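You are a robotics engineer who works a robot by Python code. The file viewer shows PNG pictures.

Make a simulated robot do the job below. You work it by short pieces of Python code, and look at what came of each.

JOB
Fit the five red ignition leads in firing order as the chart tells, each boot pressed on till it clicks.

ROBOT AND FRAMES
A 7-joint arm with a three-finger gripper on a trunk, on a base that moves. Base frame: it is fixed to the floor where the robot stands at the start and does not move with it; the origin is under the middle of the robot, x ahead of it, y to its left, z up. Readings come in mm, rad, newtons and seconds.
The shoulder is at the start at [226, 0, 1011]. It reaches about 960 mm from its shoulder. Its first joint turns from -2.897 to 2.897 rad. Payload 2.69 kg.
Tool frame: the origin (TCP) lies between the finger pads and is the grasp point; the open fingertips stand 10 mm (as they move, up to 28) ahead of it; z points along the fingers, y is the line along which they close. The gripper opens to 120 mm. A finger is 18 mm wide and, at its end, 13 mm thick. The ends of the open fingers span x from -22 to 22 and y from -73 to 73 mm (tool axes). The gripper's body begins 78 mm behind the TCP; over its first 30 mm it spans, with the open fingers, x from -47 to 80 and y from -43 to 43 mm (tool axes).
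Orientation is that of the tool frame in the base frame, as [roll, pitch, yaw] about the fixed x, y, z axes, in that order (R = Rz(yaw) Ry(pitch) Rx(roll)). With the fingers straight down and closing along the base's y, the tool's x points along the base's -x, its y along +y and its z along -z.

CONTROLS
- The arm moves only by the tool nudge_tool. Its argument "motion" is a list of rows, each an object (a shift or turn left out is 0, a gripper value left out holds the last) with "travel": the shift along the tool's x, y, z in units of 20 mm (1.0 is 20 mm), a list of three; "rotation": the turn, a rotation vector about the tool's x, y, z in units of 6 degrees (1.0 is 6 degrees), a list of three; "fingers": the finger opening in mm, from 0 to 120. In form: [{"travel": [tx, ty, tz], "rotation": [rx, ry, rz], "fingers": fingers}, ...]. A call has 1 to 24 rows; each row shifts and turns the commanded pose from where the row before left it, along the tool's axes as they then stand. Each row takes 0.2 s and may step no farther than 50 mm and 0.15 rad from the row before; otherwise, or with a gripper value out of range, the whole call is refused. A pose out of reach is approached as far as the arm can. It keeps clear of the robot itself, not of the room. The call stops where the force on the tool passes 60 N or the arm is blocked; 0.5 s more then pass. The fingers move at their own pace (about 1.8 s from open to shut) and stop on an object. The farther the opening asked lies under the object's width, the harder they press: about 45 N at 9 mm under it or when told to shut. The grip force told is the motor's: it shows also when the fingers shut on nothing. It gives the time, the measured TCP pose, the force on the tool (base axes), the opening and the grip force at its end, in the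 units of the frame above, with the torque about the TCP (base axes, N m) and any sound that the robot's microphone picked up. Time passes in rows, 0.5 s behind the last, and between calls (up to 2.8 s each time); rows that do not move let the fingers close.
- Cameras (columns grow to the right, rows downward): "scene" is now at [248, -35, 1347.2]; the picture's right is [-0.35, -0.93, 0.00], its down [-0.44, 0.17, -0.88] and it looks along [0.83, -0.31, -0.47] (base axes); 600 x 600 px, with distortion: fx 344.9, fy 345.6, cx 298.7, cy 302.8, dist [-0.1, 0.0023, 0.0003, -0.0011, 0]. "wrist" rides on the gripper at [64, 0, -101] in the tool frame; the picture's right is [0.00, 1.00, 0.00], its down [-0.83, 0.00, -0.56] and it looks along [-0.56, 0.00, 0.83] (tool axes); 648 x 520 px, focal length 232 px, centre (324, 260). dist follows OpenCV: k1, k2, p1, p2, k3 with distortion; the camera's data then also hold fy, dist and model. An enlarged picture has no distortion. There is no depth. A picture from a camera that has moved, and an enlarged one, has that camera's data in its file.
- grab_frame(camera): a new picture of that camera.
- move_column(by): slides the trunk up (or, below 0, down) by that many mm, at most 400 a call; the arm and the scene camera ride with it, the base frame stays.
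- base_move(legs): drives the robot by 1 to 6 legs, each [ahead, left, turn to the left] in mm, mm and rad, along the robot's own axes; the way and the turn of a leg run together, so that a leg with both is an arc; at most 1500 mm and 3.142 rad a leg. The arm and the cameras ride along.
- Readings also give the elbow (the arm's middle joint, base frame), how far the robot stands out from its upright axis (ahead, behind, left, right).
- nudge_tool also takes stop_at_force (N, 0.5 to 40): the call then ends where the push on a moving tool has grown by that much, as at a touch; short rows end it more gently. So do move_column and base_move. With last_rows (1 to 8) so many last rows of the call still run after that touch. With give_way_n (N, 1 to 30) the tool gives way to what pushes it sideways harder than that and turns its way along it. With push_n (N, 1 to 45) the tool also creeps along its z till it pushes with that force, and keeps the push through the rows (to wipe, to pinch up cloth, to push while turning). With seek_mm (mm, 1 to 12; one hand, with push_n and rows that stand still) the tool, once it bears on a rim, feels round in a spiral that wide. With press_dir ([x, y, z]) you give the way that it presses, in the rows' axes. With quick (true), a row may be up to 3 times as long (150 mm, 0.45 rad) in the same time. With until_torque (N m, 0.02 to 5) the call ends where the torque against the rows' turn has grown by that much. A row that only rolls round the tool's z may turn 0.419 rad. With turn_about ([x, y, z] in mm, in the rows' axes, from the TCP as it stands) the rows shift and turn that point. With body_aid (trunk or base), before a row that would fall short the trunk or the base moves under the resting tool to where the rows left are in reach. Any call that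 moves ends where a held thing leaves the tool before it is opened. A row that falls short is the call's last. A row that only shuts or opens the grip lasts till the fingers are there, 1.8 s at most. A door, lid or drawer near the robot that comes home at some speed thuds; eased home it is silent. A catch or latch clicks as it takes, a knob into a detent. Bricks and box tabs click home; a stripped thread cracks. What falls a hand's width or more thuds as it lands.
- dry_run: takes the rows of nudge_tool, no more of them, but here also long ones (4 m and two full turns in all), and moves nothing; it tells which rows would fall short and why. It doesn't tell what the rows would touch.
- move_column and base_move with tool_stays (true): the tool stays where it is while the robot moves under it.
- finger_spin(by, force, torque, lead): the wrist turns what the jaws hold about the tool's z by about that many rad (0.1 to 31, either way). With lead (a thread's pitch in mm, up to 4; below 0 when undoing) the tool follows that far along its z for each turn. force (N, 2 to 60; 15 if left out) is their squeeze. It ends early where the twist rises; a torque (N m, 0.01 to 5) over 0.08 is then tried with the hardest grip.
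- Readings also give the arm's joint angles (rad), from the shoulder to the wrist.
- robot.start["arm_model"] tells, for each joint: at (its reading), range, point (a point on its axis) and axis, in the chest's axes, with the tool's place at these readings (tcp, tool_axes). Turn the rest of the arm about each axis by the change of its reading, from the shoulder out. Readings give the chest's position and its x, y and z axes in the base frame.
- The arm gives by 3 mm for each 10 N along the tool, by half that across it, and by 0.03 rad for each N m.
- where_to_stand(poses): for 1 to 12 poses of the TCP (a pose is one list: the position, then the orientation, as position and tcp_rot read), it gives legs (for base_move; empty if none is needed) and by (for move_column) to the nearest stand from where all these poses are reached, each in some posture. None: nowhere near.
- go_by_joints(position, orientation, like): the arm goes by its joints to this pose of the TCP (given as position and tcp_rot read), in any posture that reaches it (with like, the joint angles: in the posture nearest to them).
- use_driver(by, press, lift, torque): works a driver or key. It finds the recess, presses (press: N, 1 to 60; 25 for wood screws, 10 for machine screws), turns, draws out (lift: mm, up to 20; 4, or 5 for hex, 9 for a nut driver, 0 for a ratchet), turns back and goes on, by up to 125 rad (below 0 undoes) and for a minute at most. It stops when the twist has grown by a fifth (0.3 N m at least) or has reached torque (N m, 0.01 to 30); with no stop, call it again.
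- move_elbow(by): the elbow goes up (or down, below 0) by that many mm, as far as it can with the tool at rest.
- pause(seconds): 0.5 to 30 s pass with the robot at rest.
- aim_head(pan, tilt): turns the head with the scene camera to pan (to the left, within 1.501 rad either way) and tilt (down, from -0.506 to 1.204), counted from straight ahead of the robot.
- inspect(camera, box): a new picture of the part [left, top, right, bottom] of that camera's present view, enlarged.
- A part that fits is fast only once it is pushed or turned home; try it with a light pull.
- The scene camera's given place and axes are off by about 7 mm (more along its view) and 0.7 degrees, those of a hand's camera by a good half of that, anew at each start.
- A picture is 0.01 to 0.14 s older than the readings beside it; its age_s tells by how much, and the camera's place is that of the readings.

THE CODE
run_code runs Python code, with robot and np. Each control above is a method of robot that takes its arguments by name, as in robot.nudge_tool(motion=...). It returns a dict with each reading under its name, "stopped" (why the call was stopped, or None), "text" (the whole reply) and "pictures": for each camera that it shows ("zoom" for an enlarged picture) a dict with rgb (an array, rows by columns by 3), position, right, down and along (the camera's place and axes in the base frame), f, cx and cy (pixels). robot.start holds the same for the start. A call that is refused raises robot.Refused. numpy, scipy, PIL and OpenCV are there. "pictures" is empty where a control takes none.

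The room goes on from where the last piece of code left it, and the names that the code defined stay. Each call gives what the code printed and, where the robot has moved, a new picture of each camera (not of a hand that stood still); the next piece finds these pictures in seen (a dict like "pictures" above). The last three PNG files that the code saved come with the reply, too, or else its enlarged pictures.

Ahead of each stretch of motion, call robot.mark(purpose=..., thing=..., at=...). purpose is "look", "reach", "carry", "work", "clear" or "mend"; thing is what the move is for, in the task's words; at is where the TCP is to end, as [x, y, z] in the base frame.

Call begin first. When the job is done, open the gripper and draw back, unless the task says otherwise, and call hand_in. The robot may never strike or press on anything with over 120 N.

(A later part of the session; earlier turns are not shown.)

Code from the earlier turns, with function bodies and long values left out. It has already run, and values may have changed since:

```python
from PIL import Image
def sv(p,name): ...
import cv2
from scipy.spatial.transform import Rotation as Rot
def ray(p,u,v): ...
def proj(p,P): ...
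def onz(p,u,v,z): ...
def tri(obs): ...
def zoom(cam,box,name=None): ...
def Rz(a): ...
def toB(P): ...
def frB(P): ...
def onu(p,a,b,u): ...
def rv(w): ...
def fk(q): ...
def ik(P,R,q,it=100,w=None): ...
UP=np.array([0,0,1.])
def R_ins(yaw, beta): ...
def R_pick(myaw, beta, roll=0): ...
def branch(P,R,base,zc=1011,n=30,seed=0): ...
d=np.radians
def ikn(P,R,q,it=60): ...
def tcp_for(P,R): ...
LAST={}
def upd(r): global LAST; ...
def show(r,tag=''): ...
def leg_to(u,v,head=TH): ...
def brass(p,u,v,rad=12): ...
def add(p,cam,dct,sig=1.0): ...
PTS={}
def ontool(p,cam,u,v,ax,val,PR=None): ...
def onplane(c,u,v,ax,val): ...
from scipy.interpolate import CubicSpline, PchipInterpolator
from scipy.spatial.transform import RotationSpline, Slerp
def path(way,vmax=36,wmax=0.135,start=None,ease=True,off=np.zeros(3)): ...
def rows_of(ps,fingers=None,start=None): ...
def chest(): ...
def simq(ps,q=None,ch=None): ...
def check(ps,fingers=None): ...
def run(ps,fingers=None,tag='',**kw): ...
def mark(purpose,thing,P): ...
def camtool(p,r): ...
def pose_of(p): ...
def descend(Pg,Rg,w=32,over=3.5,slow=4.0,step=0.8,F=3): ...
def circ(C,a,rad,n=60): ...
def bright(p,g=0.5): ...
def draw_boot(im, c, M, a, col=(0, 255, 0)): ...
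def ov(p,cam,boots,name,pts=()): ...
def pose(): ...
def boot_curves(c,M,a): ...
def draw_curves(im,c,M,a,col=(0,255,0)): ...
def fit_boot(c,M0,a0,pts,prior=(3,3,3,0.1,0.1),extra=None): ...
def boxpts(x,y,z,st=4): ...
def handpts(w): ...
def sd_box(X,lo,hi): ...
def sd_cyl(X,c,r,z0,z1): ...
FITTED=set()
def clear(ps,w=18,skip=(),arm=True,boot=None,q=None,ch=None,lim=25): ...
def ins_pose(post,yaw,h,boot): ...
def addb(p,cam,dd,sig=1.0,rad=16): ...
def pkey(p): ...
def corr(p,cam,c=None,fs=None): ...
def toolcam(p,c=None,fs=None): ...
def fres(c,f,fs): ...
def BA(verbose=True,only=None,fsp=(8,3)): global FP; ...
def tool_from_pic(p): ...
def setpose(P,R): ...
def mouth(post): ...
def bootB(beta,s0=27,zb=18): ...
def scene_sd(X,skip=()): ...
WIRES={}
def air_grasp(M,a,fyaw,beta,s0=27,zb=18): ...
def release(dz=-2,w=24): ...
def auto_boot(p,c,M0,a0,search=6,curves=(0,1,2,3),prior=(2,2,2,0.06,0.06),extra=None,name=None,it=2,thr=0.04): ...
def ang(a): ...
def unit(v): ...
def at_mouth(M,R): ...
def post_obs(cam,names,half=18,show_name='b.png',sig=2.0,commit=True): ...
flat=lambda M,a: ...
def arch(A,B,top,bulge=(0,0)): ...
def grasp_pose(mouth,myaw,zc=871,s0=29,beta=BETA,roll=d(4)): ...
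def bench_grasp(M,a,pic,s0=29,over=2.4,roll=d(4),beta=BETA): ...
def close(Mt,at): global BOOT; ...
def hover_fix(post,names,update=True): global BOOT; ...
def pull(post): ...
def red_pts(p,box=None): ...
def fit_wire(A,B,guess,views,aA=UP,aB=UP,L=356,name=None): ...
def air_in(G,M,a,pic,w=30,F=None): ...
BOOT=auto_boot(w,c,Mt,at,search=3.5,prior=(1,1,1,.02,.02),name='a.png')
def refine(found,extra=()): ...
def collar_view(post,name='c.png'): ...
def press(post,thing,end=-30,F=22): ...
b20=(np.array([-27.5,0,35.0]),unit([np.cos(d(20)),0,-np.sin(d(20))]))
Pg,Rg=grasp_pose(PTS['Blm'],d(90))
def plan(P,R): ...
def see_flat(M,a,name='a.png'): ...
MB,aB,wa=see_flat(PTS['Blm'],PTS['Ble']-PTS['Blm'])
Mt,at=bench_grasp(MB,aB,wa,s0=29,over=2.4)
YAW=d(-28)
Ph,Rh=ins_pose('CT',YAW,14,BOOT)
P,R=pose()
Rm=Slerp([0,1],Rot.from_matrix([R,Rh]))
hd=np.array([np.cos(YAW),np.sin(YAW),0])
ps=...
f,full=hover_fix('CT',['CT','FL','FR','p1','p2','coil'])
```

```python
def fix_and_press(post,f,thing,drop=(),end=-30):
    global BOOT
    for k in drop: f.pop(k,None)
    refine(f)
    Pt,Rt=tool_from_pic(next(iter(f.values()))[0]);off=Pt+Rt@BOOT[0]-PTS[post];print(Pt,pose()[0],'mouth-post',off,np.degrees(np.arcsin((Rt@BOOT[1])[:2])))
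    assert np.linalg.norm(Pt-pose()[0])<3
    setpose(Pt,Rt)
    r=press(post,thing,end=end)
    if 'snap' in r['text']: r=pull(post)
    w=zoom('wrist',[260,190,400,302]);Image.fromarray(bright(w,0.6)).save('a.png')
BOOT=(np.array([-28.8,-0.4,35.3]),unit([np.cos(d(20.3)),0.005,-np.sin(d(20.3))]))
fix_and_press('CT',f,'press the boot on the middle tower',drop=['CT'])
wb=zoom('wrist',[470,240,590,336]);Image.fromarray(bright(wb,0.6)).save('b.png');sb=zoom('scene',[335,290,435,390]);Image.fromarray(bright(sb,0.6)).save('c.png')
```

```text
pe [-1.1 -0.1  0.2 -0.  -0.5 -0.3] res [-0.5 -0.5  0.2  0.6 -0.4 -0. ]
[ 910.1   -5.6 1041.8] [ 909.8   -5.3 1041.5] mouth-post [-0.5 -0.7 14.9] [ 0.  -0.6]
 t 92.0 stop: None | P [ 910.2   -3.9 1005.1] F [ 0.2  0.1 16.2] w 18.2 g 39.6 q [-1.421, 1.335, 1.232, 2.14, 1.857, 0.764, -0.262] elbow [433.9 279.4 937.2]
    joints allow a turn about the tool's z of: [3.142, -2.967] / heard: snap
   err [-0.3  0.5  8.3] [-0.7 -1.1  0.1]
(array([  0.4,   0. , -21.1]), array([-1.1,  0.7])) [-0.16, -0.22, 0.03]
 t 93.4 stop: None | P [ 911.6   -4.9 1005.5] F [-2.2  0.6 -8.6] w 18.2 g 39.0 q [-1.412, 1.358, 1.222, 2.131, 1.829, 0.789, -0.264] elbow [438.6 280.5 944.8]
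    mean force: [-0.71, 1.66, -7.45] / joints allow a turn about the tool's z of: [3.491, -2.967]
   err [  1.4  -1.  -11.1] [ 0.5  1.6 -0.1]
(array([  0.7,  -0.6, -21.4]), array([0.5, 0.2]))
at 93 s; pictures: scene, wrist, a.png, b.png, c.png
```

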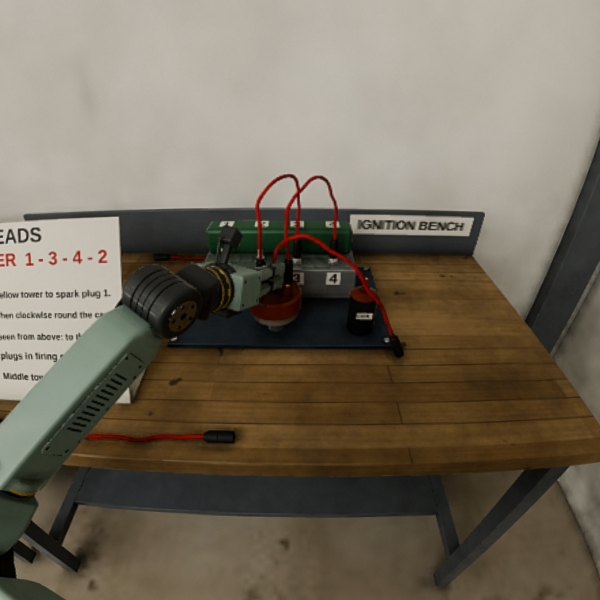

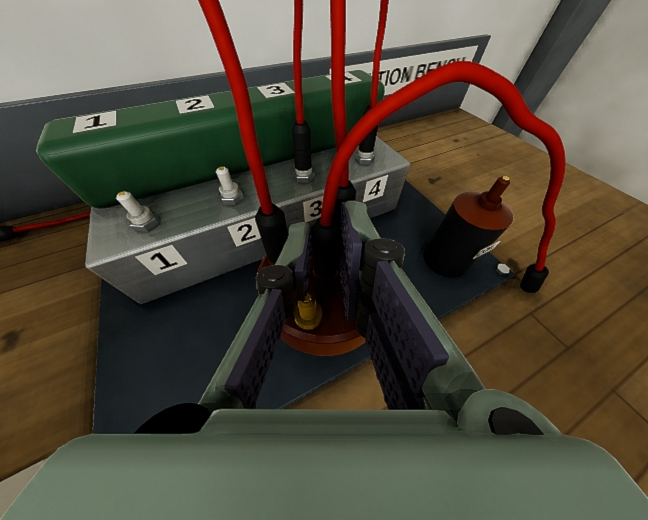

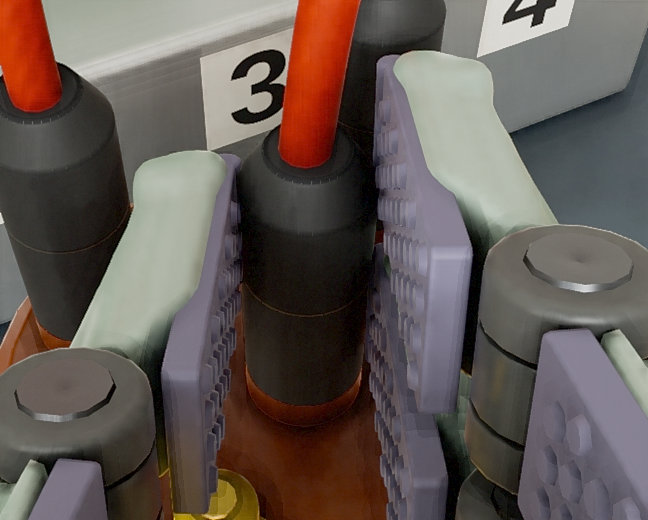

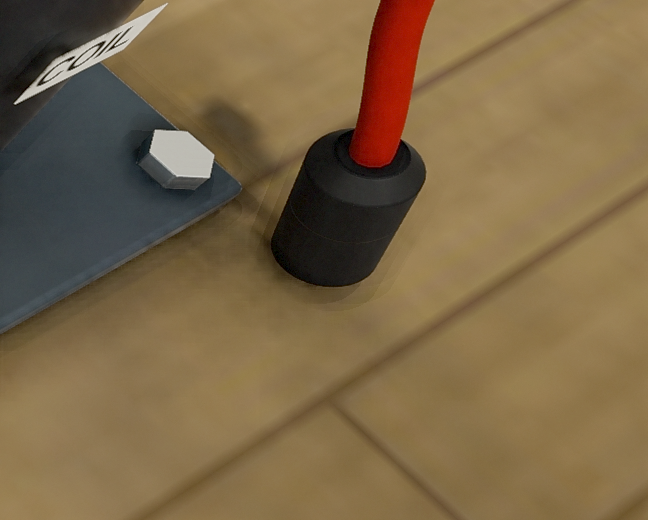

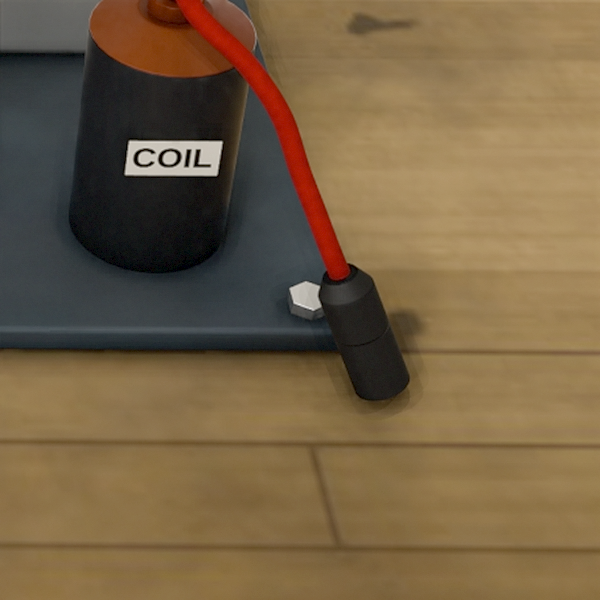

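```python
FITTED.add('CT')
def pull(post):
    P,R=pose();F=toB(LAST['contact_force']);dz=max(F[2],0)*0.5+2.4
    lat=np.clip(F[:2]*0.12,-0.5,0.5)
    ps=[(P+[lat[0],lat[1],z],R) for z in (dz*0.35,dz*0.7,dz*0.9,dz,dz,dz)]
    r=run(ps);print(mouth(post));return r
cw,cs=corr(wb,'w'),corr(sb,'s')
E,e1=tri([(cw,373,150),(cs,339,273)]);Mm,e2=tri([(cw,324,245),(cs,382,381)]);print(E,e1,Mm,e2,np.linalg.norm(E-Mm),unit(E-Mm)*100)
M2,a2=Mm,unit(E-Mm)
WIRES['w3']=(CubicSpline(np.linspace(0,1,7),[PTS['CT']+UP*23,[930,-33,1050],[912,-80,1062],[890,-150,1025],[875,-190,980],[865,-218,940],M2+44*a2])(np.linspace(0,1,80)),8)
Wf=seen['wrist'];im=bright(Wf,.8)
for x in proj(corr(Wf,'w'),WIRES['w3'][0]): cv2.circle(im,tuple((x*16).astype(int)),16,(0,255,0),-1,cv2.LINE_AA,4)
Image.fromarray(im).save('a.png')
for y in(10,30,50):
    g=air_grasp(M2,a2,d(y),d(32),s0=28,zb=18);print(y,g[1][:,2].round(2)*100,end=' ');clear([g,(g[0]-g[1][:,2]*45,g[1])],32,q=[-0.6,1.7,1.6,1.8,1.8,1.3,-1.6],lim=30,skip=['w3'])
for y in(0,15,30):
    print(y,end=' ');clear([ins_pose('coil',d(y),h,bootB(d(32),28,18)) for h in (-21,16)],26,skip=['coil','w3'],q=[-0.6,1.8,1.6,2,2.2,1.3,-1.4],lim=30)
```

```text
[ 864.2 -232.8  905.7] [0.6, 0.6] [ 855.9 -251.   866.9] [0.5, 0.5] 43.68555528962777 [18.9 41.6 88.9]
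10 [ 72. -16. -67.] clear: [(6.4, 'fing', 'bench', 0), (8.4, 'fing', 'plate', 0), (13.0, 'fing', 'bolt', 0)]
  ik ok True min margin [2.03, 0.3, 1.05, 0.19, 0.67, 0.68, 0.96] end [-0.84, 1.86, 1.41, 2.38, 2.09, 1.32, -2.04] elbow [ 606.  168. 1119.]
30 [ 63.   9. -77.] clear: [(9.1, 'fing', 'bench', 0), (15.5, 'fing', 'plate', 0), (19.0, 'fing', 'bolt', 0)]
  ik ok True min margin [2.27, 0.22, 1.03, 0.4, 0.91, 0.41, 0.77] end [-0.59, 1.95, 1.44, 2.16, 1.86, 1.59, -2.23] elbow [ 646.   92. 1147.]
50 [ 43.  33. -84.] clear: [(12.9, 'fing', 'bench', 0), (13.5, 'fing', 'bolt', 0), (13.9, 'fing', 'plate', 0)]
  ik ok True min margin [2.48, 0.2, 0.98, 0.72, 1.13, 0.19, 0.65] end [-0.36, 1.97, 1.52, 1.84, 1.66, 1.82, -2.36] elbow [ 673.   19. 1150.]
0 clear: [(14.9, 'fing', 'coilb', 0)]
  ik ok True min margin [2.03, 0.21, 1.16, 0.41, 0.65, 0.64, 1.5] end [-0.83, 1.96, 1.33, 2.11, 2.12, 1.36, -1.45] elbow [ 598.  157. 1153.]
15 clear: [(14.9, 'fing', 'coilb', 0)]
  ik ok True min margin [2.2, 0.17, 1.1, 0.5, 0.67, 0.38, 1.3] end [-0.66, 1.99, 1.39, 2.02, 2.13, 1.63, -1.65] elbow [ 629.  109. 1162.]
30 clear: [(14.9, 'fing', 'coilb', 0)]
  ik ok True min margin [2.37, 0.16, 1.04, 0.65, 0.72, 0.15, 1.14] end [-0.49, 2.0, 1.47, 1.88, 2.1, 1.85, -1.8] elbow [ 654.   58. 1164.]
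at 93 s; pictures: a.png
```

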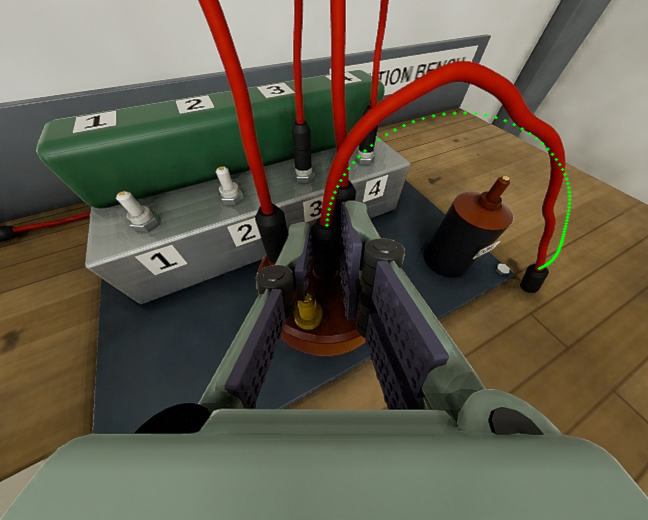

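```python
WIRES['w3']=(CubicSpline(np.linspace(0,1,7),[PTS['CT']+UP*23,[930,-33,1055],[912,-85,1072],[895,-155,1035],[882,-195,990],[872,-218,945],M2+44*a2])(np.linspace(0,1,80)),10)
G2=air_grasp(M2,a2,d(28),d(32),s0=29,zb=19);pre=(G2[0]-G2[1][:,2]*46,G2[1])
P,R=pose();Rm=Slerp([0,1],Rot.from_matrix([R,pre[1]]))
def plan(P,R): return path([(P-R[:,2]*16+UP*3,R),(P-R[:,2]*42+UP*8,R),(np.array([825,-50,1025.]),Rm(0.3).as_matrix()),(np.array([805,-170,990.]),Rm(0.72).as_matrix()),pre],vmax=30,wmax=0.125)
ps=plan(P,R);check(ps);clear(ps,22,skip=['CT','w3'],lim=40);clear(ps[4:],34,lim=40)
mark('clear','third lead boot on the middle tower',P-R[:,2]*42)
release(-3.2,22)
P,R=pose();ps=plan(P,R)
mark('reach','third lead, free boot',G2[0])
r=run(ps,[22,22,22,22]+[33]*(len(ps)-4))
wa=zoom('wrist',[260,160,400,272]);c=corr(wa,'w')
Mb,ab=auto_boot(wa,c,M2,a2,search=12,curves=(0,1,2),prior=(2,2,2,.05,.05))
Mb,ab=auto_boot(wa,c,Mb,ab,search=4,prior=(2,2,2,.05,.05),name='a.png');print(Mb,ab*100)
```

```text
13 rows; model ok True end q [-0.59  1.81  1.36  2.19  1.95  1.7  -2.17] elbow [ 658.  101. 1102.] wrist [ 669. -260. 1122.]
every row is in reach
clear: [(6.0, 'fing', 'FR', 0), (13.4, 'fing', 'FL', 0), (13.4, 'fing', 'w1', 0), (13.9, 'fing', 'RL', 0), (23.4, 'fing', 'cap', 0), (30.0, 'fing', 'w2', 0), (33.7, 'fing', 'RR', 0)]
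  ik ok True min margin [1.34, 0.34, 1.2, 0.09, 0.82, 0.31, 0.83] end [-0.59, 1.81, 1.36, 2.19, 1.95, 1.7, -2.17] elbow [ 658.  101. 1102.]
clear: [(13.8, 'fing', 'w3', 7)]
  ik ok True min margin [1.46, 0.4, 1.23, 0.09, 0.81, 0.26, 0.85] end [-0.58, 1.76, 1.34, 2.19, 1.98, 1.75, -2.15] elbow [ 664.  100. 1085.]
release t 94.3 stop: None | P [ 911.9   -4.6 1005.1] F [0.2 0.1 0.1] w 21.7 g 0.1 q [-1.414, 1.351, 1.225, 2.133, 1.84, 0.782, -0.26] elbow [438.  280.5 944.7]
    joints allow a turn about the tool's z of: [3.491, -2.967]
 t 97.6 stop: None | P [ 819.9 -243.7  944. ] F [-0.1  0.3 -0.8] w 32.7 g 0.1 q [-0.585, 1.784, 1.347, 2.185, 1.965, 1.723, -2.154] elbow [ 657.6  100.2 1094.1]
    joints allow a turn about the tool's z of: [5.236, -0.873]
   err [ 0.1 -0.3  1.7] [-0.2  0.1 -0. ]
boot fit n [8, 14, 12, 0, 0] rms 0.21 sd [0.3 0.2 1.1] [1.1 1.2]
boot fit n [9, 13, 14, 12, 0] rms 0.23 sd [0.2 0.2 0.7] [0.2 0.2]
[ 855.  -250.6  863.5] [19.1 40.9 89.2]
at 98 s; pictures: scene, wrist, a.png
```

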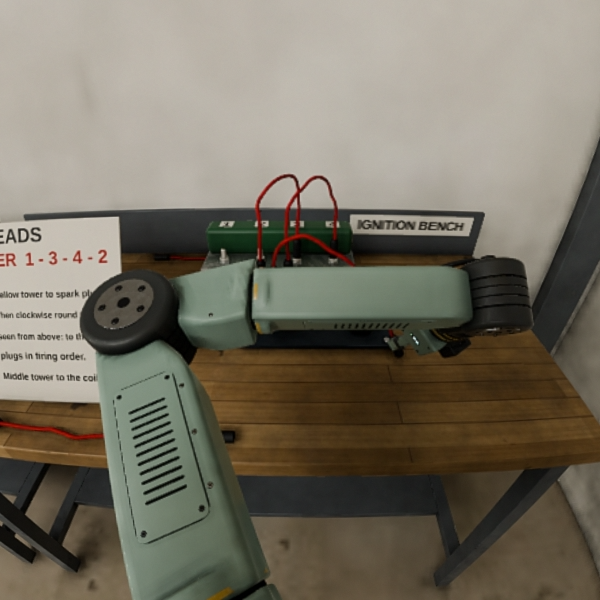

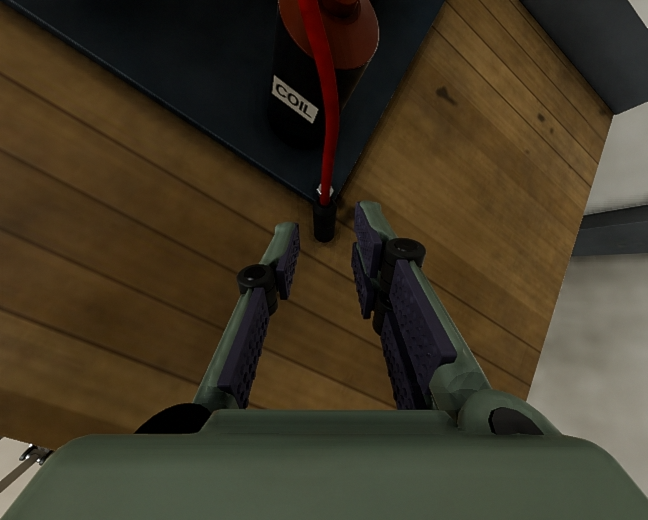

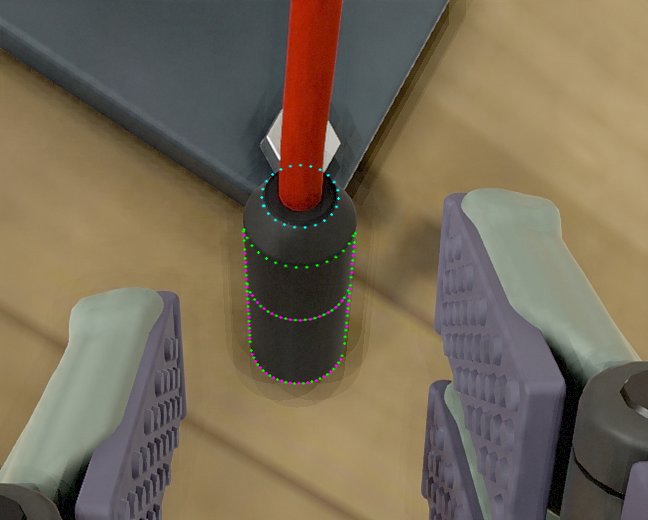

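```python
def on_ray(c,M,z): o=c['position'];return o+(M-o)*(z-o[2])/(M[2]-o[2])
Mb=on_ray(c,Mb,865.8);print(Mb)
G2=air_grasp(Mb,ab,d(28),d(32),s0=29,zb=19);clear([G2],32,skip=['w3'])
Mt,at=air_in(G2,Mb,ab,wa,w=32)
if abs(Mt[1])<3.5 and np.linalg.norm(LAST['contact_force'])<4: close(Mt,at)
```

```text
[ 854.3 -250.2  865.8]
clear: [(9.7, 'fing', 'bench', 0), (16.9, 'fing', 'plate', 0), (20.7, 'fing', 'bolt', 0)]
  ik ok True min margin [2.28, 0.42, 1.12, 0.42, 0.81, 0.35, 0.88] end [-0.58, 1.74, 1.45, 2.14, 2.06, 1.66, -2.13] elbow [ 664.  103. 1075.]
 t 98.9 stop: None | P [ 846.2 -240.1  906.3] F [ 0.  -0.1  0. ] w 32.7 g 0.1 q [-0.585, 1.74, 1.445, 2.145, 2.058, 1.658, -2.128] elbow [ 662.9  101.9 1073.7]
    joints allow a turn about the tool's z of: [5.236, -1.047]
   err [-1.5 -0.3  0.1] [-0.1 -0.1 -0.1]
boot fit n [10, 14, 13, 0, 0] rms 0.26 sd [0.5 0.1 0.8] [0.3 1. ]
boot fit n [13, 13, 13, 12, 0] rms 0.17 sd [0.3 0.  0.4] [0.1 0.2]
in tool [-24.1   0.5  37.7] [  0.2 -31.9] expected [-23.5   0.3  35.4] [  0.1 -32. ] z at x=0 22.7
 t 99.9 stop: None | P [ 846.2 -240.1  906.4] F [ 1.1 -0.5  0.6] w 18.1 g 39.6 q [-0.585, 1.74, 1.445, 2.145, 2.059, 1.658, -2.129] elbow [ 662.9  101.9 1073.7]
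    mean force: [0.34, -0.14, 0.05] / joints allow a turn about the tool's z of: [5.236, -1.047]
boot fit n [6, 10, 14, 12, 0] rms 0.24 sd [0.3 0.  0.4] [0.2 0.2]
BOOT [-24.    0.2  37.5] [ -1.2 -32.1]
at 100 s; pictures: scene, wrist, a.png, b.png
```

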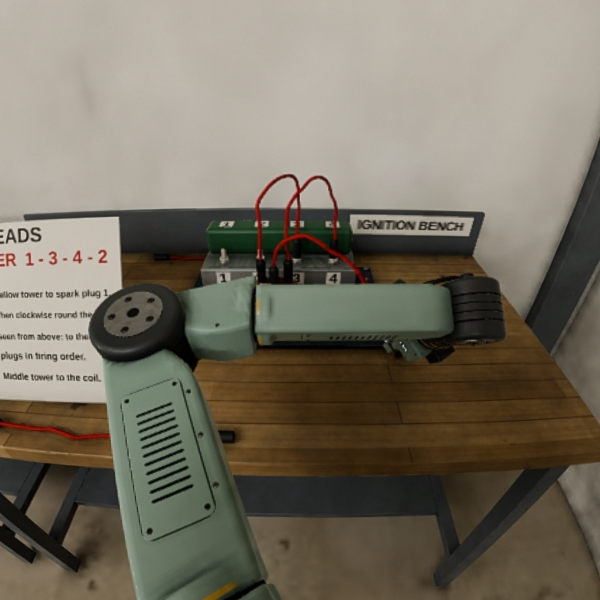

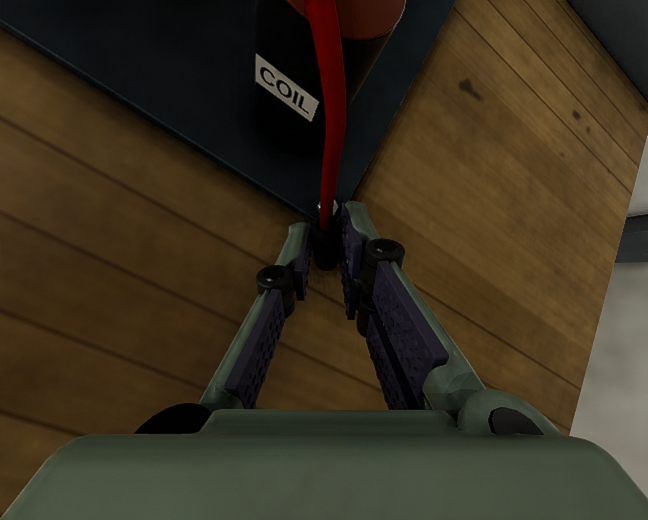

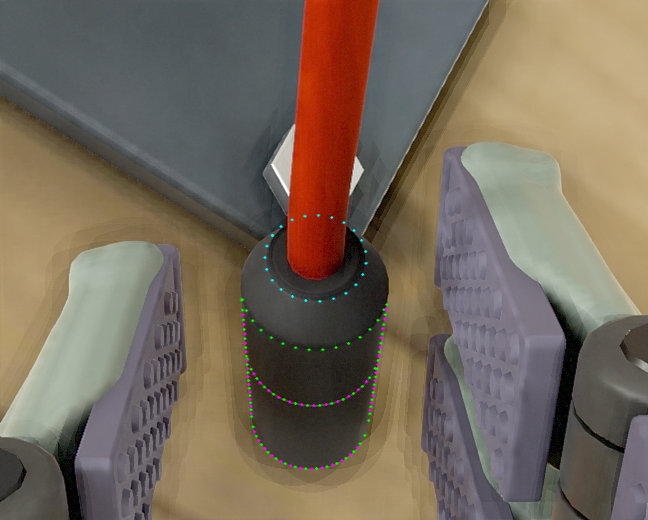

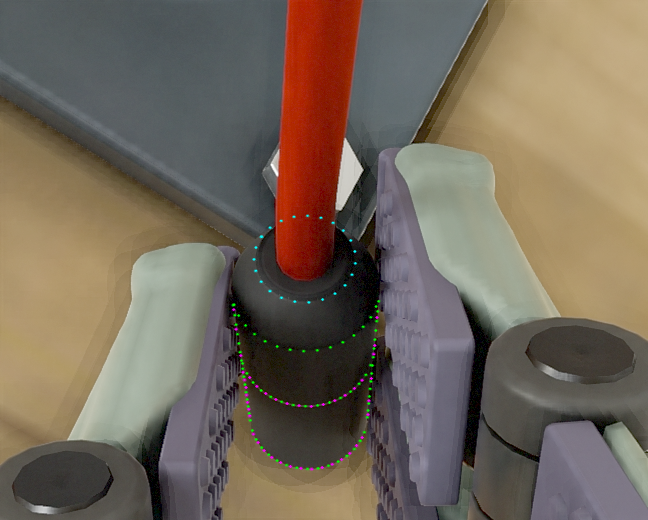

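```python
WIRES.pop('w3',None)
YAW=d(14);Ph,Rh=ins_pose('coil',YAW,17,BOOT)
P,R=pose();Rm=Slerp([0,1],Rot.from_matrix([R,Rh]))
ps=path([at_mouth([857,-247,905],Rm(0.18).as_matrix()),at_mouth([872,-225,985],Rm(0.7).as_matrix()),at_mouth([905,-197,1012],Rm(0.97).as_matrix()),(Ph,Rh)],vmax=26,wmax=0.12)
check(ps);clear(ps[1:],18,boot=BOOT)
mark('carry','third lead boot to the coil',ins_pose('coil',YAW,-21,BOOT)[0])
r=run(ps)
f,full=hover_fix('coil',['coil','FL','FR','p1','p2']);collar_view('coil')
```

```text
9 rows; model ok True end q [-0.67  1.99  1.38  2.03  2.12  1.62 -1.61] elbow [ 626.  112. 1163.] wrist [ 717. -238. 1169.]
every row is in reach
clear: [(17.0, 'boot', 'coil', 7)]
  ik ok True min margin [2.19, 0.15, 1.17, 0.43, 0.74, 0.27, 0.94] end [-0.67, 1.99, 1.38, 2.03, 2.12, 1.62, -1.61] elbow [ 626.  112. 1163.]
 t 102.2 stop: None | P [ 912.  -191.9 1044.7] F [-0.7  0.8 -1.5] w 18.1 g 43.1 q [-0.653, 1.95, 1.358, 2.026, 2.15, 1.663, -1.588] elbow [ 636.1  111.7 1151. ]
    joints allow a turn about the tool's z of: [4.712, -1.745]
   err [ 1.2 -1.9  0.2] [ 0.1 -0.   0.2]
coil pred [324.  260.1] seen [328.9 275.3]
FL pred [324.2 260.2] seen [326.4 257. ]
FR pred [324. 260.] seen [340.3 252.2]
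p1 pred [324.4 260.2] seen [330.2 255.6]
p2 pred [324.2 260.2] seen [329.5 255.7]
boot fit n [8, 9, 14, 11, 0] rms 0.3 sd [0.2 0.1 0.3] [0.1 0.2]
in hand now [-24.1   0.3  37.7] [ -1.2 -32.1] was [-24.    0.2  37.5] [ -1.2 -32.1]
at 102 s; pictures: scene, wrist, b.png, a.png, c.png
```

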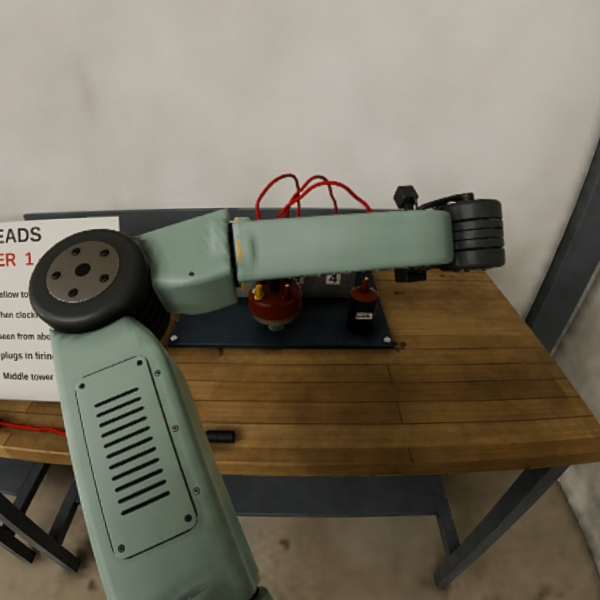

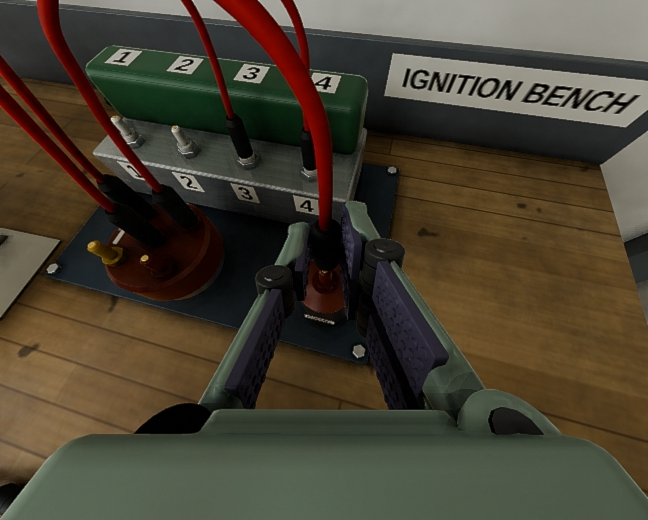

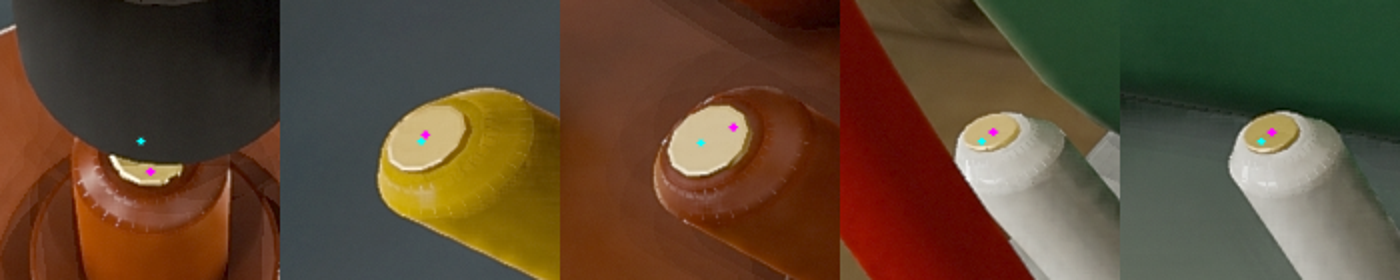

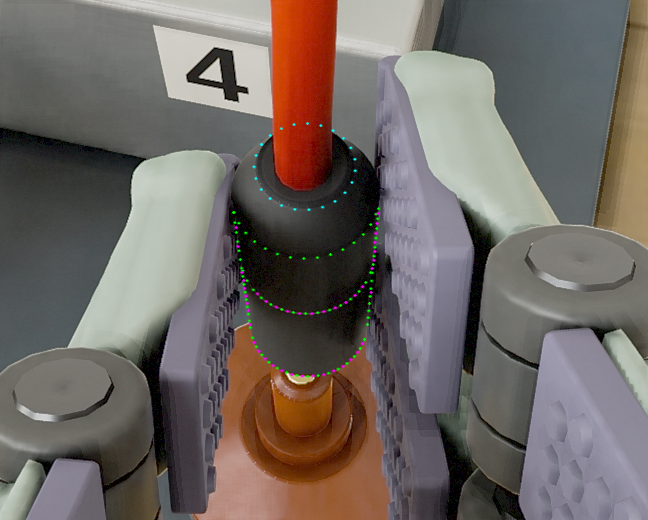

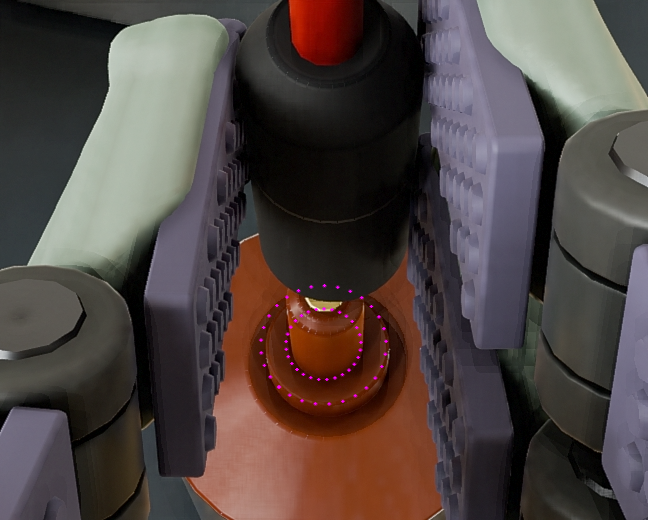

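```python
f['coil']=(f['coil'][0],np.array([327.5,266.]));f['FR']=(f['FR'][0],np.array([327.6,260.]));f['FL']=(f['FL'][0],np.array([326.3,258.5]))
fix_and_press('coil',f,'press the boot on the coil')
```

```text
pe [-0.5 -0.6  0.3 -0.6 -0.4 -3.8] res [ 0.7 -2.   0.5 -0.3 -0.9 -0.5 -0.9  1.  -0.3  2.3]
[ 912.  -191.4 1045.5] [ 912.  -191.9 1044.7] mouth-post [ 1.1 -1.2 18. ] [-0.  -0.1]
 t 106.0 stop: None | P [ 909.6 -190.4 1006.1] F [ 0.2 -2.9 21. ] w 18.1 g 43.2 q [-0.658, 1.901, 1.435, 2.089, 2.241, 1.644, -1.653] elbow [ 637.5  115.8 1132.4]
    joints allow a turn about the tool's z of: [4.712, -1.745] / heard: snap
   err [-1.2 -0.3  8.6] [ 0.  -1.2 -0.3]
(array([ -0.4,  -0.4, -21. ]), array([-1.2, -0. ])) [-0.03, -0.24, 0.03]
 t 107.3 stop: None | P [ 911.2 -190.4 1006.8] F [-0.3 -2.7 -3.5] w 18.1 g 43.0 q [-0.661, 1.904, 1.421, 2.077, 2.211, 1.642, -1.635] elbow [ 638.5  117.6 1134.5]
    mean force: [-1.45, -2.69, -3.93] / joints allow a turn about the tool's z of: [4.712, -1.745]
   err [  1.6   0.3 -12.1] [-0.1  1.3 -0.1]
(array([  0.3,  -0.6, -20.7]), array([0.2, 0.1]))
at 107 s; pictures: scene, wrist, a.png
```

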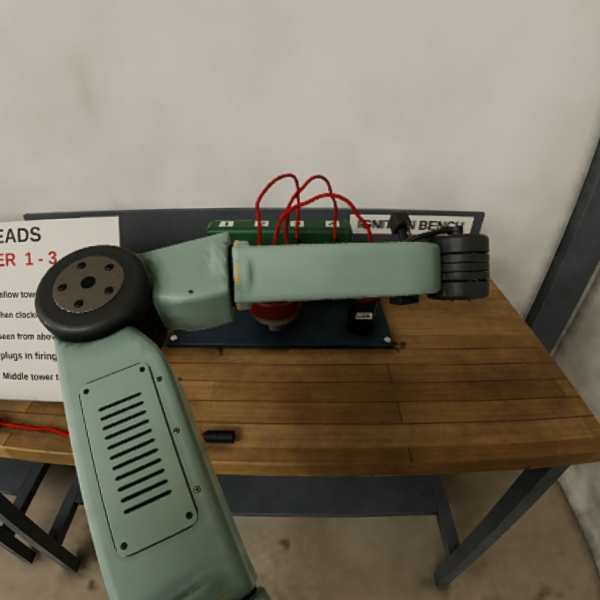

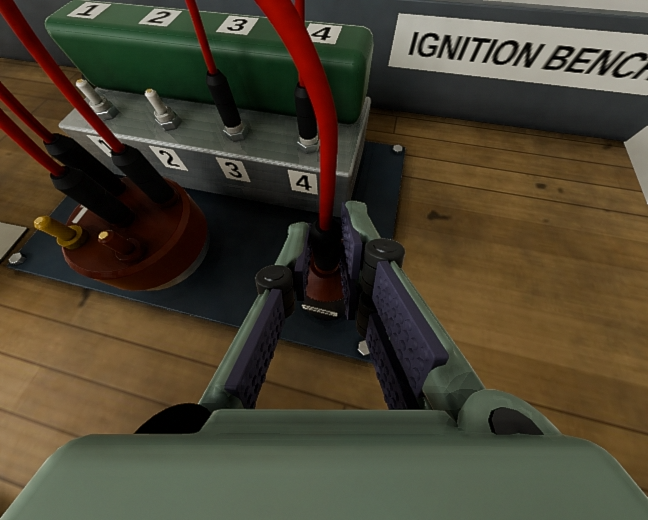

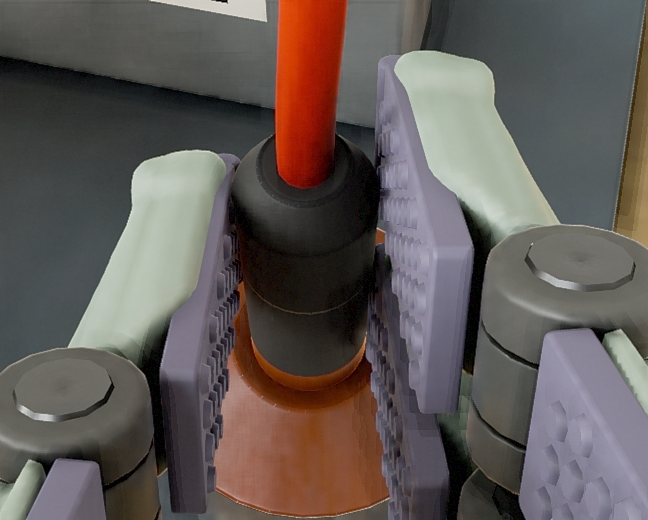

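```python
FITTED.add('coil');WIRES['w3']=(arch('CT','coil',1135),10)
Pg,Rg=grasp_pose(PTS['Arm'],d(-90));print(Pg)
P,R=pose();Rm=Slerp([0,1],Rot.from_matrix([R,Rg]))
def plan(P,R): return path([(P-R[:,2]*35+UP*2,R),(np.array([820,-140,1030.]),Rm(0.3).as_matrix()),(np.array([715,20,985.]),Rm(0.85).as_matrix()),(Pg+UP*38,Rg)],vmax=34,wmax=0.135)
ps=plan(P,R);check(ps);clear(ps[1:],26,lim=40)
qA=simq(ps)[-1][1]
BOOT0=BOOT;BOOT=b20
YAW=d(25);Ph,Rh=ins_pose('FR',YAW,12,BOOT);Rm2=Slerp([0,1],Rot.from_matrix([Rg,Rh]));hd=np.array([np.cos(YAW),np.sin(YAW),0])
def planA(): return path([at_mouth([680,22,890],Rm2(0.03).as_matrix()),at_mouth([715,-110,930],Rm2(0.3).as_matrix()),at_mouth([775,-165,960],Rm2(0.6).as_matrix()),at_mouth(PTS['FR']-hd*65+[0,-15,-5],Rm2(0.92).as_matrix()),at_mouth(PTS['FR']-hd*24+UP*13,Rh),(Ph,Rh)],vmax=32,wmax=0.12,start=(Pg,Rg))
p2_=planA();print(len(p2_));clear(p2_[2:],18,boot=BOOT,q=qA)
for o in simq(p2_,qA): print(o[0],np.round(o[1],1),o[2].round(),o[3].round())
clear([ins_pose('FR',YAW,-21,BOOT)],25,skip=['FR'],q=simq(p2_,qA)[-1][1])
BOOT=BOOT0
```

```text
[677.5  72.3 894.2]
17 rows; model ok True end q [-1.45  1.25  0.92  2.14  1.24  2.01 -2.32] elbow [420. 280. 916.] wrist [ 662.  153. 1153.]
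every row is in reach
clear: [(13.8, 'fing', 'w3', 0), (19.9, 'fing', 'coil', 0), (38.5, 'fing', 'bench', 15)]
  ik ok True min margin [1.41, 0.23, 1.23, 0.42, 0.75, 0.0, 0.67] end [-1.45, 1.25, 0.92, 2.14, 1.24, 2.01, -2.32] elbow [420. 280. 916.]
19
clear: [(12.0, 'boot', 'FR', 16), (16.4, 'boot', 'w3', 16), (18.1, 'boot', 'CT', 16), (19.3, 'fing', 'w3', 16), (21.5, 'fing', 'FR', 16)]
  ik ok True min margin [1.54, 0.13, 1.14, 0.2, 0.53, 0.02, 0.45] end [-1.0, 2.03, 1.43, 2.29, 2.33, 1.64, -1.81] elbow [ 552.  189. 1173.]
True [-1.5  1.2  1.   2.2  1.3  2.  -2.3] [418. 276. 902.] [ 660.  138. 1132.]
True [-1.4  1.3  0.9  2.2  1.3  2.  -2.4] [441. 278. 927.] [ 656.   97. 1154.]
True [-1.3  1.3  0.9  2.3  1.3  2.  -2.4] [468. 274. 951.] [ 654.   53. 1168.]
True [-1.2  1.4  0.9  2.3  1.3  1.9 -2.5] [497. 266. 976.] [ 653.    9. 1178.]
True [-1.1  1.5  1.   2.3  1.4  1.9 -2.5] [ 528.  252. 1003.] [ 652.  -35. 1185.]
True [-1.   1.6  1.   2.3  1.4  1.9 -2.6] [ 558.  232. 1032.] [ 651.  -79. 1192.]
True [-0.9  1.7  1.   2.3  1.5  1.9 -2.6] [ 582.  210. 1059.] [ 648. -118. 1196.]
True [-0.9  1.7  1.   2.3  1.5  2.  -2.5] [ 602.  186. 1084.] [ 646. -155. 1199.]
True [-0.8  1.8  1.1  2.3  1.6  2.  -2.5] [ 616.  161. 1106.] [ 645. -187. 1198.]
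True [-0.7  1.8  1.1  2.2  1.6  2.  -2.5] [ 625.  141. 1124.] [ 644. -213. 1195.]
True [-0.7  1.9  1.2  2.2  1.7  2.  -2.4] [ 628.  130. 1137.] [ 642. -228. 1188.]
True [-0.7  1.9  1.2  2.2  1.8  2.  -2.3] [ 624.  128. 1147.] [ 640. -232. 1179.]
True [-0.7  2.   1.2  2.3  1.8  2.  -2.2] [ 617.  133. 1154.] [ 637. -227. 1166.]
True [-0.8  2.   1.3  2.3  1.9  1.9 -2.1] [ 605.  144. 1161.] [ 636. -216. 1153.]
True [-0.8  2.   1.3  2.3  2.   1.9 -2.1] [ 590.  157. 1166.] [ 637. -201. 1139.]
True [-0.9  2.   1.4  2.4  2.2  1.8 -2. ] [ 575.  169. 1172.] [ 641. -183. 1126.]
True [-1.   2.   1.4  2.4  2.3  1.7 -1.9] [ 558.  182. 1176.] [ 654. -162. 1123.]
True [-1.   2.   1.4  2.3  2.3  1.7 -1.8] [ 551.  188. 1174.] [ 672. -148. 1119.]
True [-1.   2.   1.4  2.3  2.3  1.6 -1.8] [ 552.  189. 1172.] [ 684. -143. 1118.]
clear: [(14.0, 'fing', 'cap', 0), (20.0, 'fing', 'w3', 0), (20.2, 'fing', 'CT', 0), (24.5, 'fing', 'FL', 0)]
  ik ok True min margin [1.88, 0.17, 1.05, 0.25, 0.46, 0.36, 1.14] end [-0.98, 1.99, 1.51, 2.32, 2.4, 1.65, -1.86] elbow [ 562.  189. 1160.]
at 107 s; pictures: scene, wrist
```

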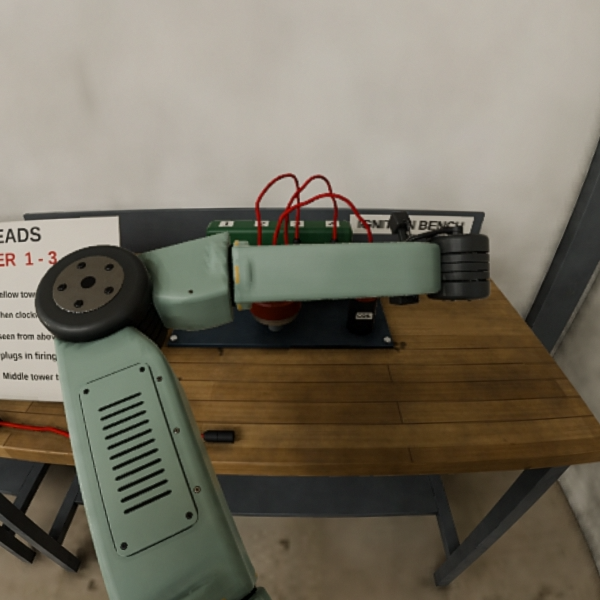

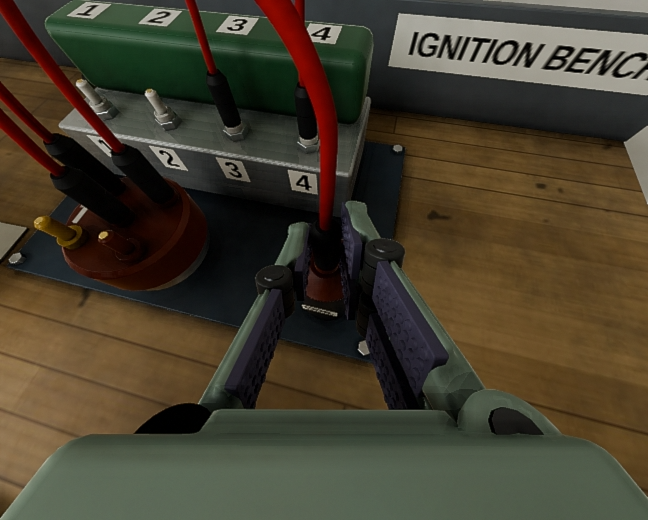

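```python
P,R=pose();mark('clear','third lead boot on the coil',P-R[:,2]*35)
release(-2,26)
P,R=pose();ps=plan(P,R)
mark('reach','fourth lead, right boot',Pg)
r=run(ps,[26,26,26]+[34]*(len(ps)-3))
MA,aA,wa=see_flat(PTS['Arm'],PTS['Are']-PTS['Arm'])
sw=zoom('scene',[170,150,420,350],'b.png')
```

```text
release t 108.1 stop: None | P [ 911.7 -188.5 1008.1] F [ 0.2  0.4 -0.2] w 26.0 g 0.1 q [-0.663, 1.904, 1.417, 2.077, 2.21, 1.641, -1.632] elbow [ 636.6  114.8 1130.9]
    joints allow a turn about the tool's z of: [4.712, -1.745]
 t 111.8 stop: None | P [676.1  70.5 931. ] F [-0.7 -0.4  0.3] w 34.0 g 0.1 q [-1.63, 1.534, 1.141, 2.152, 1.094, 1.691, -2.183] elbow [ 360.4  300.8 1009.7]
    joints allow a turn about the tool's z of: [5.236, -1.047]
   err [-1.4 -1.8 -1.2] [-0.3 -0.2  0.1]
boot fit n [7, 14, 14, 0, 0] rms 0.53 sd [0.1 0.3 0.3] [0.2 0.3]
boot fit n [8, 12, 14, 11, 0] rms 0.5 sd [0.1 0.2 0.2] [0.2 0. ]
[679.5  36.  870.3] [  1.4 100.    0.6]
at 112 s; pictures: scene, wrist, a.png, b.png
```

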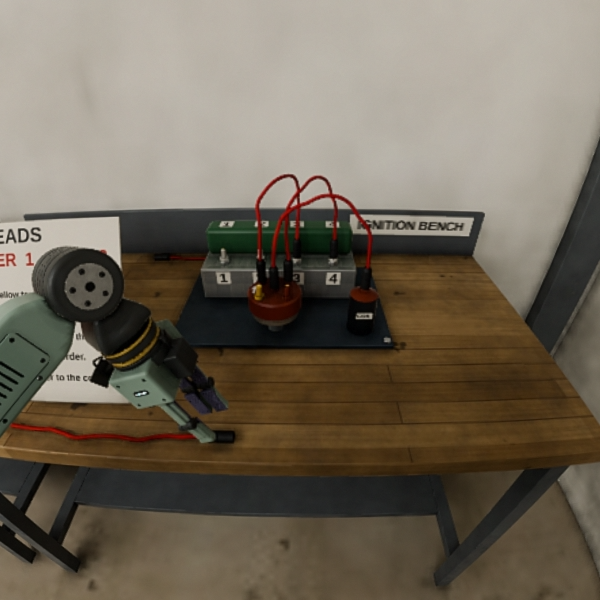

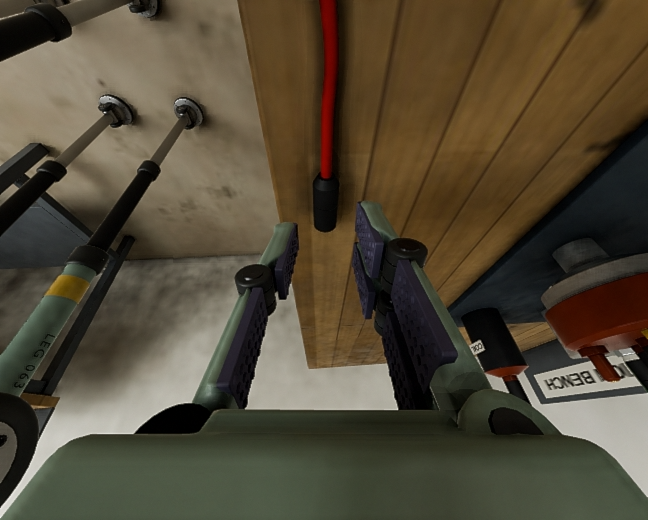

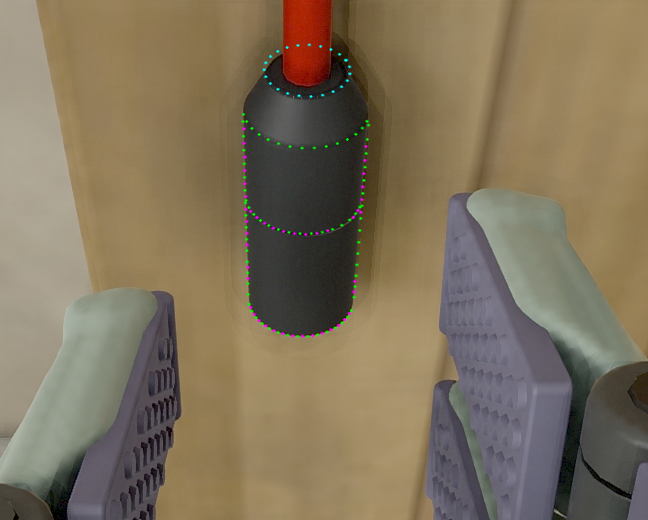

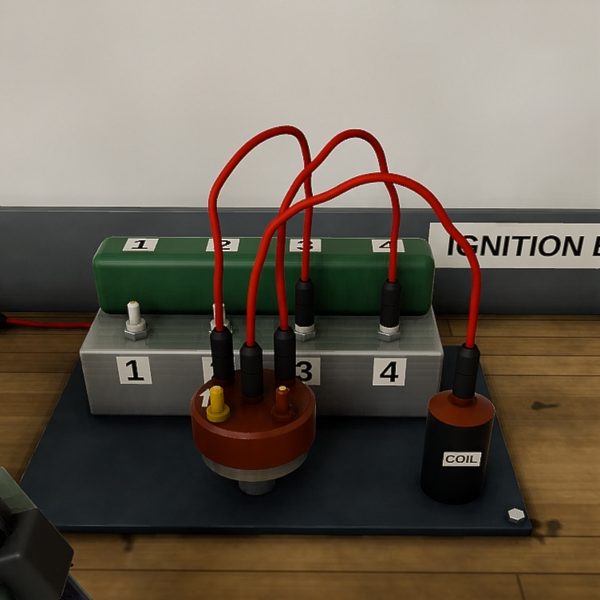

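```python
Mt,at=bench_grasp(MA,aA,wa,s0=28,over=2.4)
if abs(Mt[1])<3.5 and (Mt-at*Mt[0]/at[0])[2]<26: close(Mt,at)
```

```text
t 114.6 stop: None | P [678.1  73.9 893. ] F [ 0.8 -0.   2.7] w 31.6 g 0.1 q [-1.644, 1.489, 1.223, 2.176, 1.18, 1.663, -2.142] elbow [353.9 297.4 993.9]
    joints allow a turn about the tool's z of: [5.236, -1.047]
   err [-0.2  1.4  2. ] [ 0.5 -0.2 -0.1]
boot fit n [12, 12, 14, 0, 0] rms 0.19 sd [0.4 0.  0.6] [0.3 1.2]
boot fit n [13, 14, 14, 13, 0] rms 0.25 sd [0.3 0.  0.4] [0.1 0.2]
in tool [-28.7  -0.3  34.9] [ -0.2 -20. ] z at x=0 24.4
 t 115.6 stop: None | P [678.3  74.1 892.7] F [1.9 0.2 1.8] w 17.9 g 39.1 q [-1.646, 1.489, 1.223, 2.178, 1.183, 1.66, -2.14] elbow [357.1 299.  992.1]
    mean force: [1.38, -0.42, 3.05] / joints allow a turn about the tool's z of: [5.236, -1.047]
boot fit n [4, 8, 14, 12, 0] rms 0.21 sd [0.3 0.1 0.4] [0.1 0.2]
BOOT [-28.9   0.2  34.9] [ -0.7 -20. ]
at 116 s; pictures: scene, wrist, a.png, b.png
```

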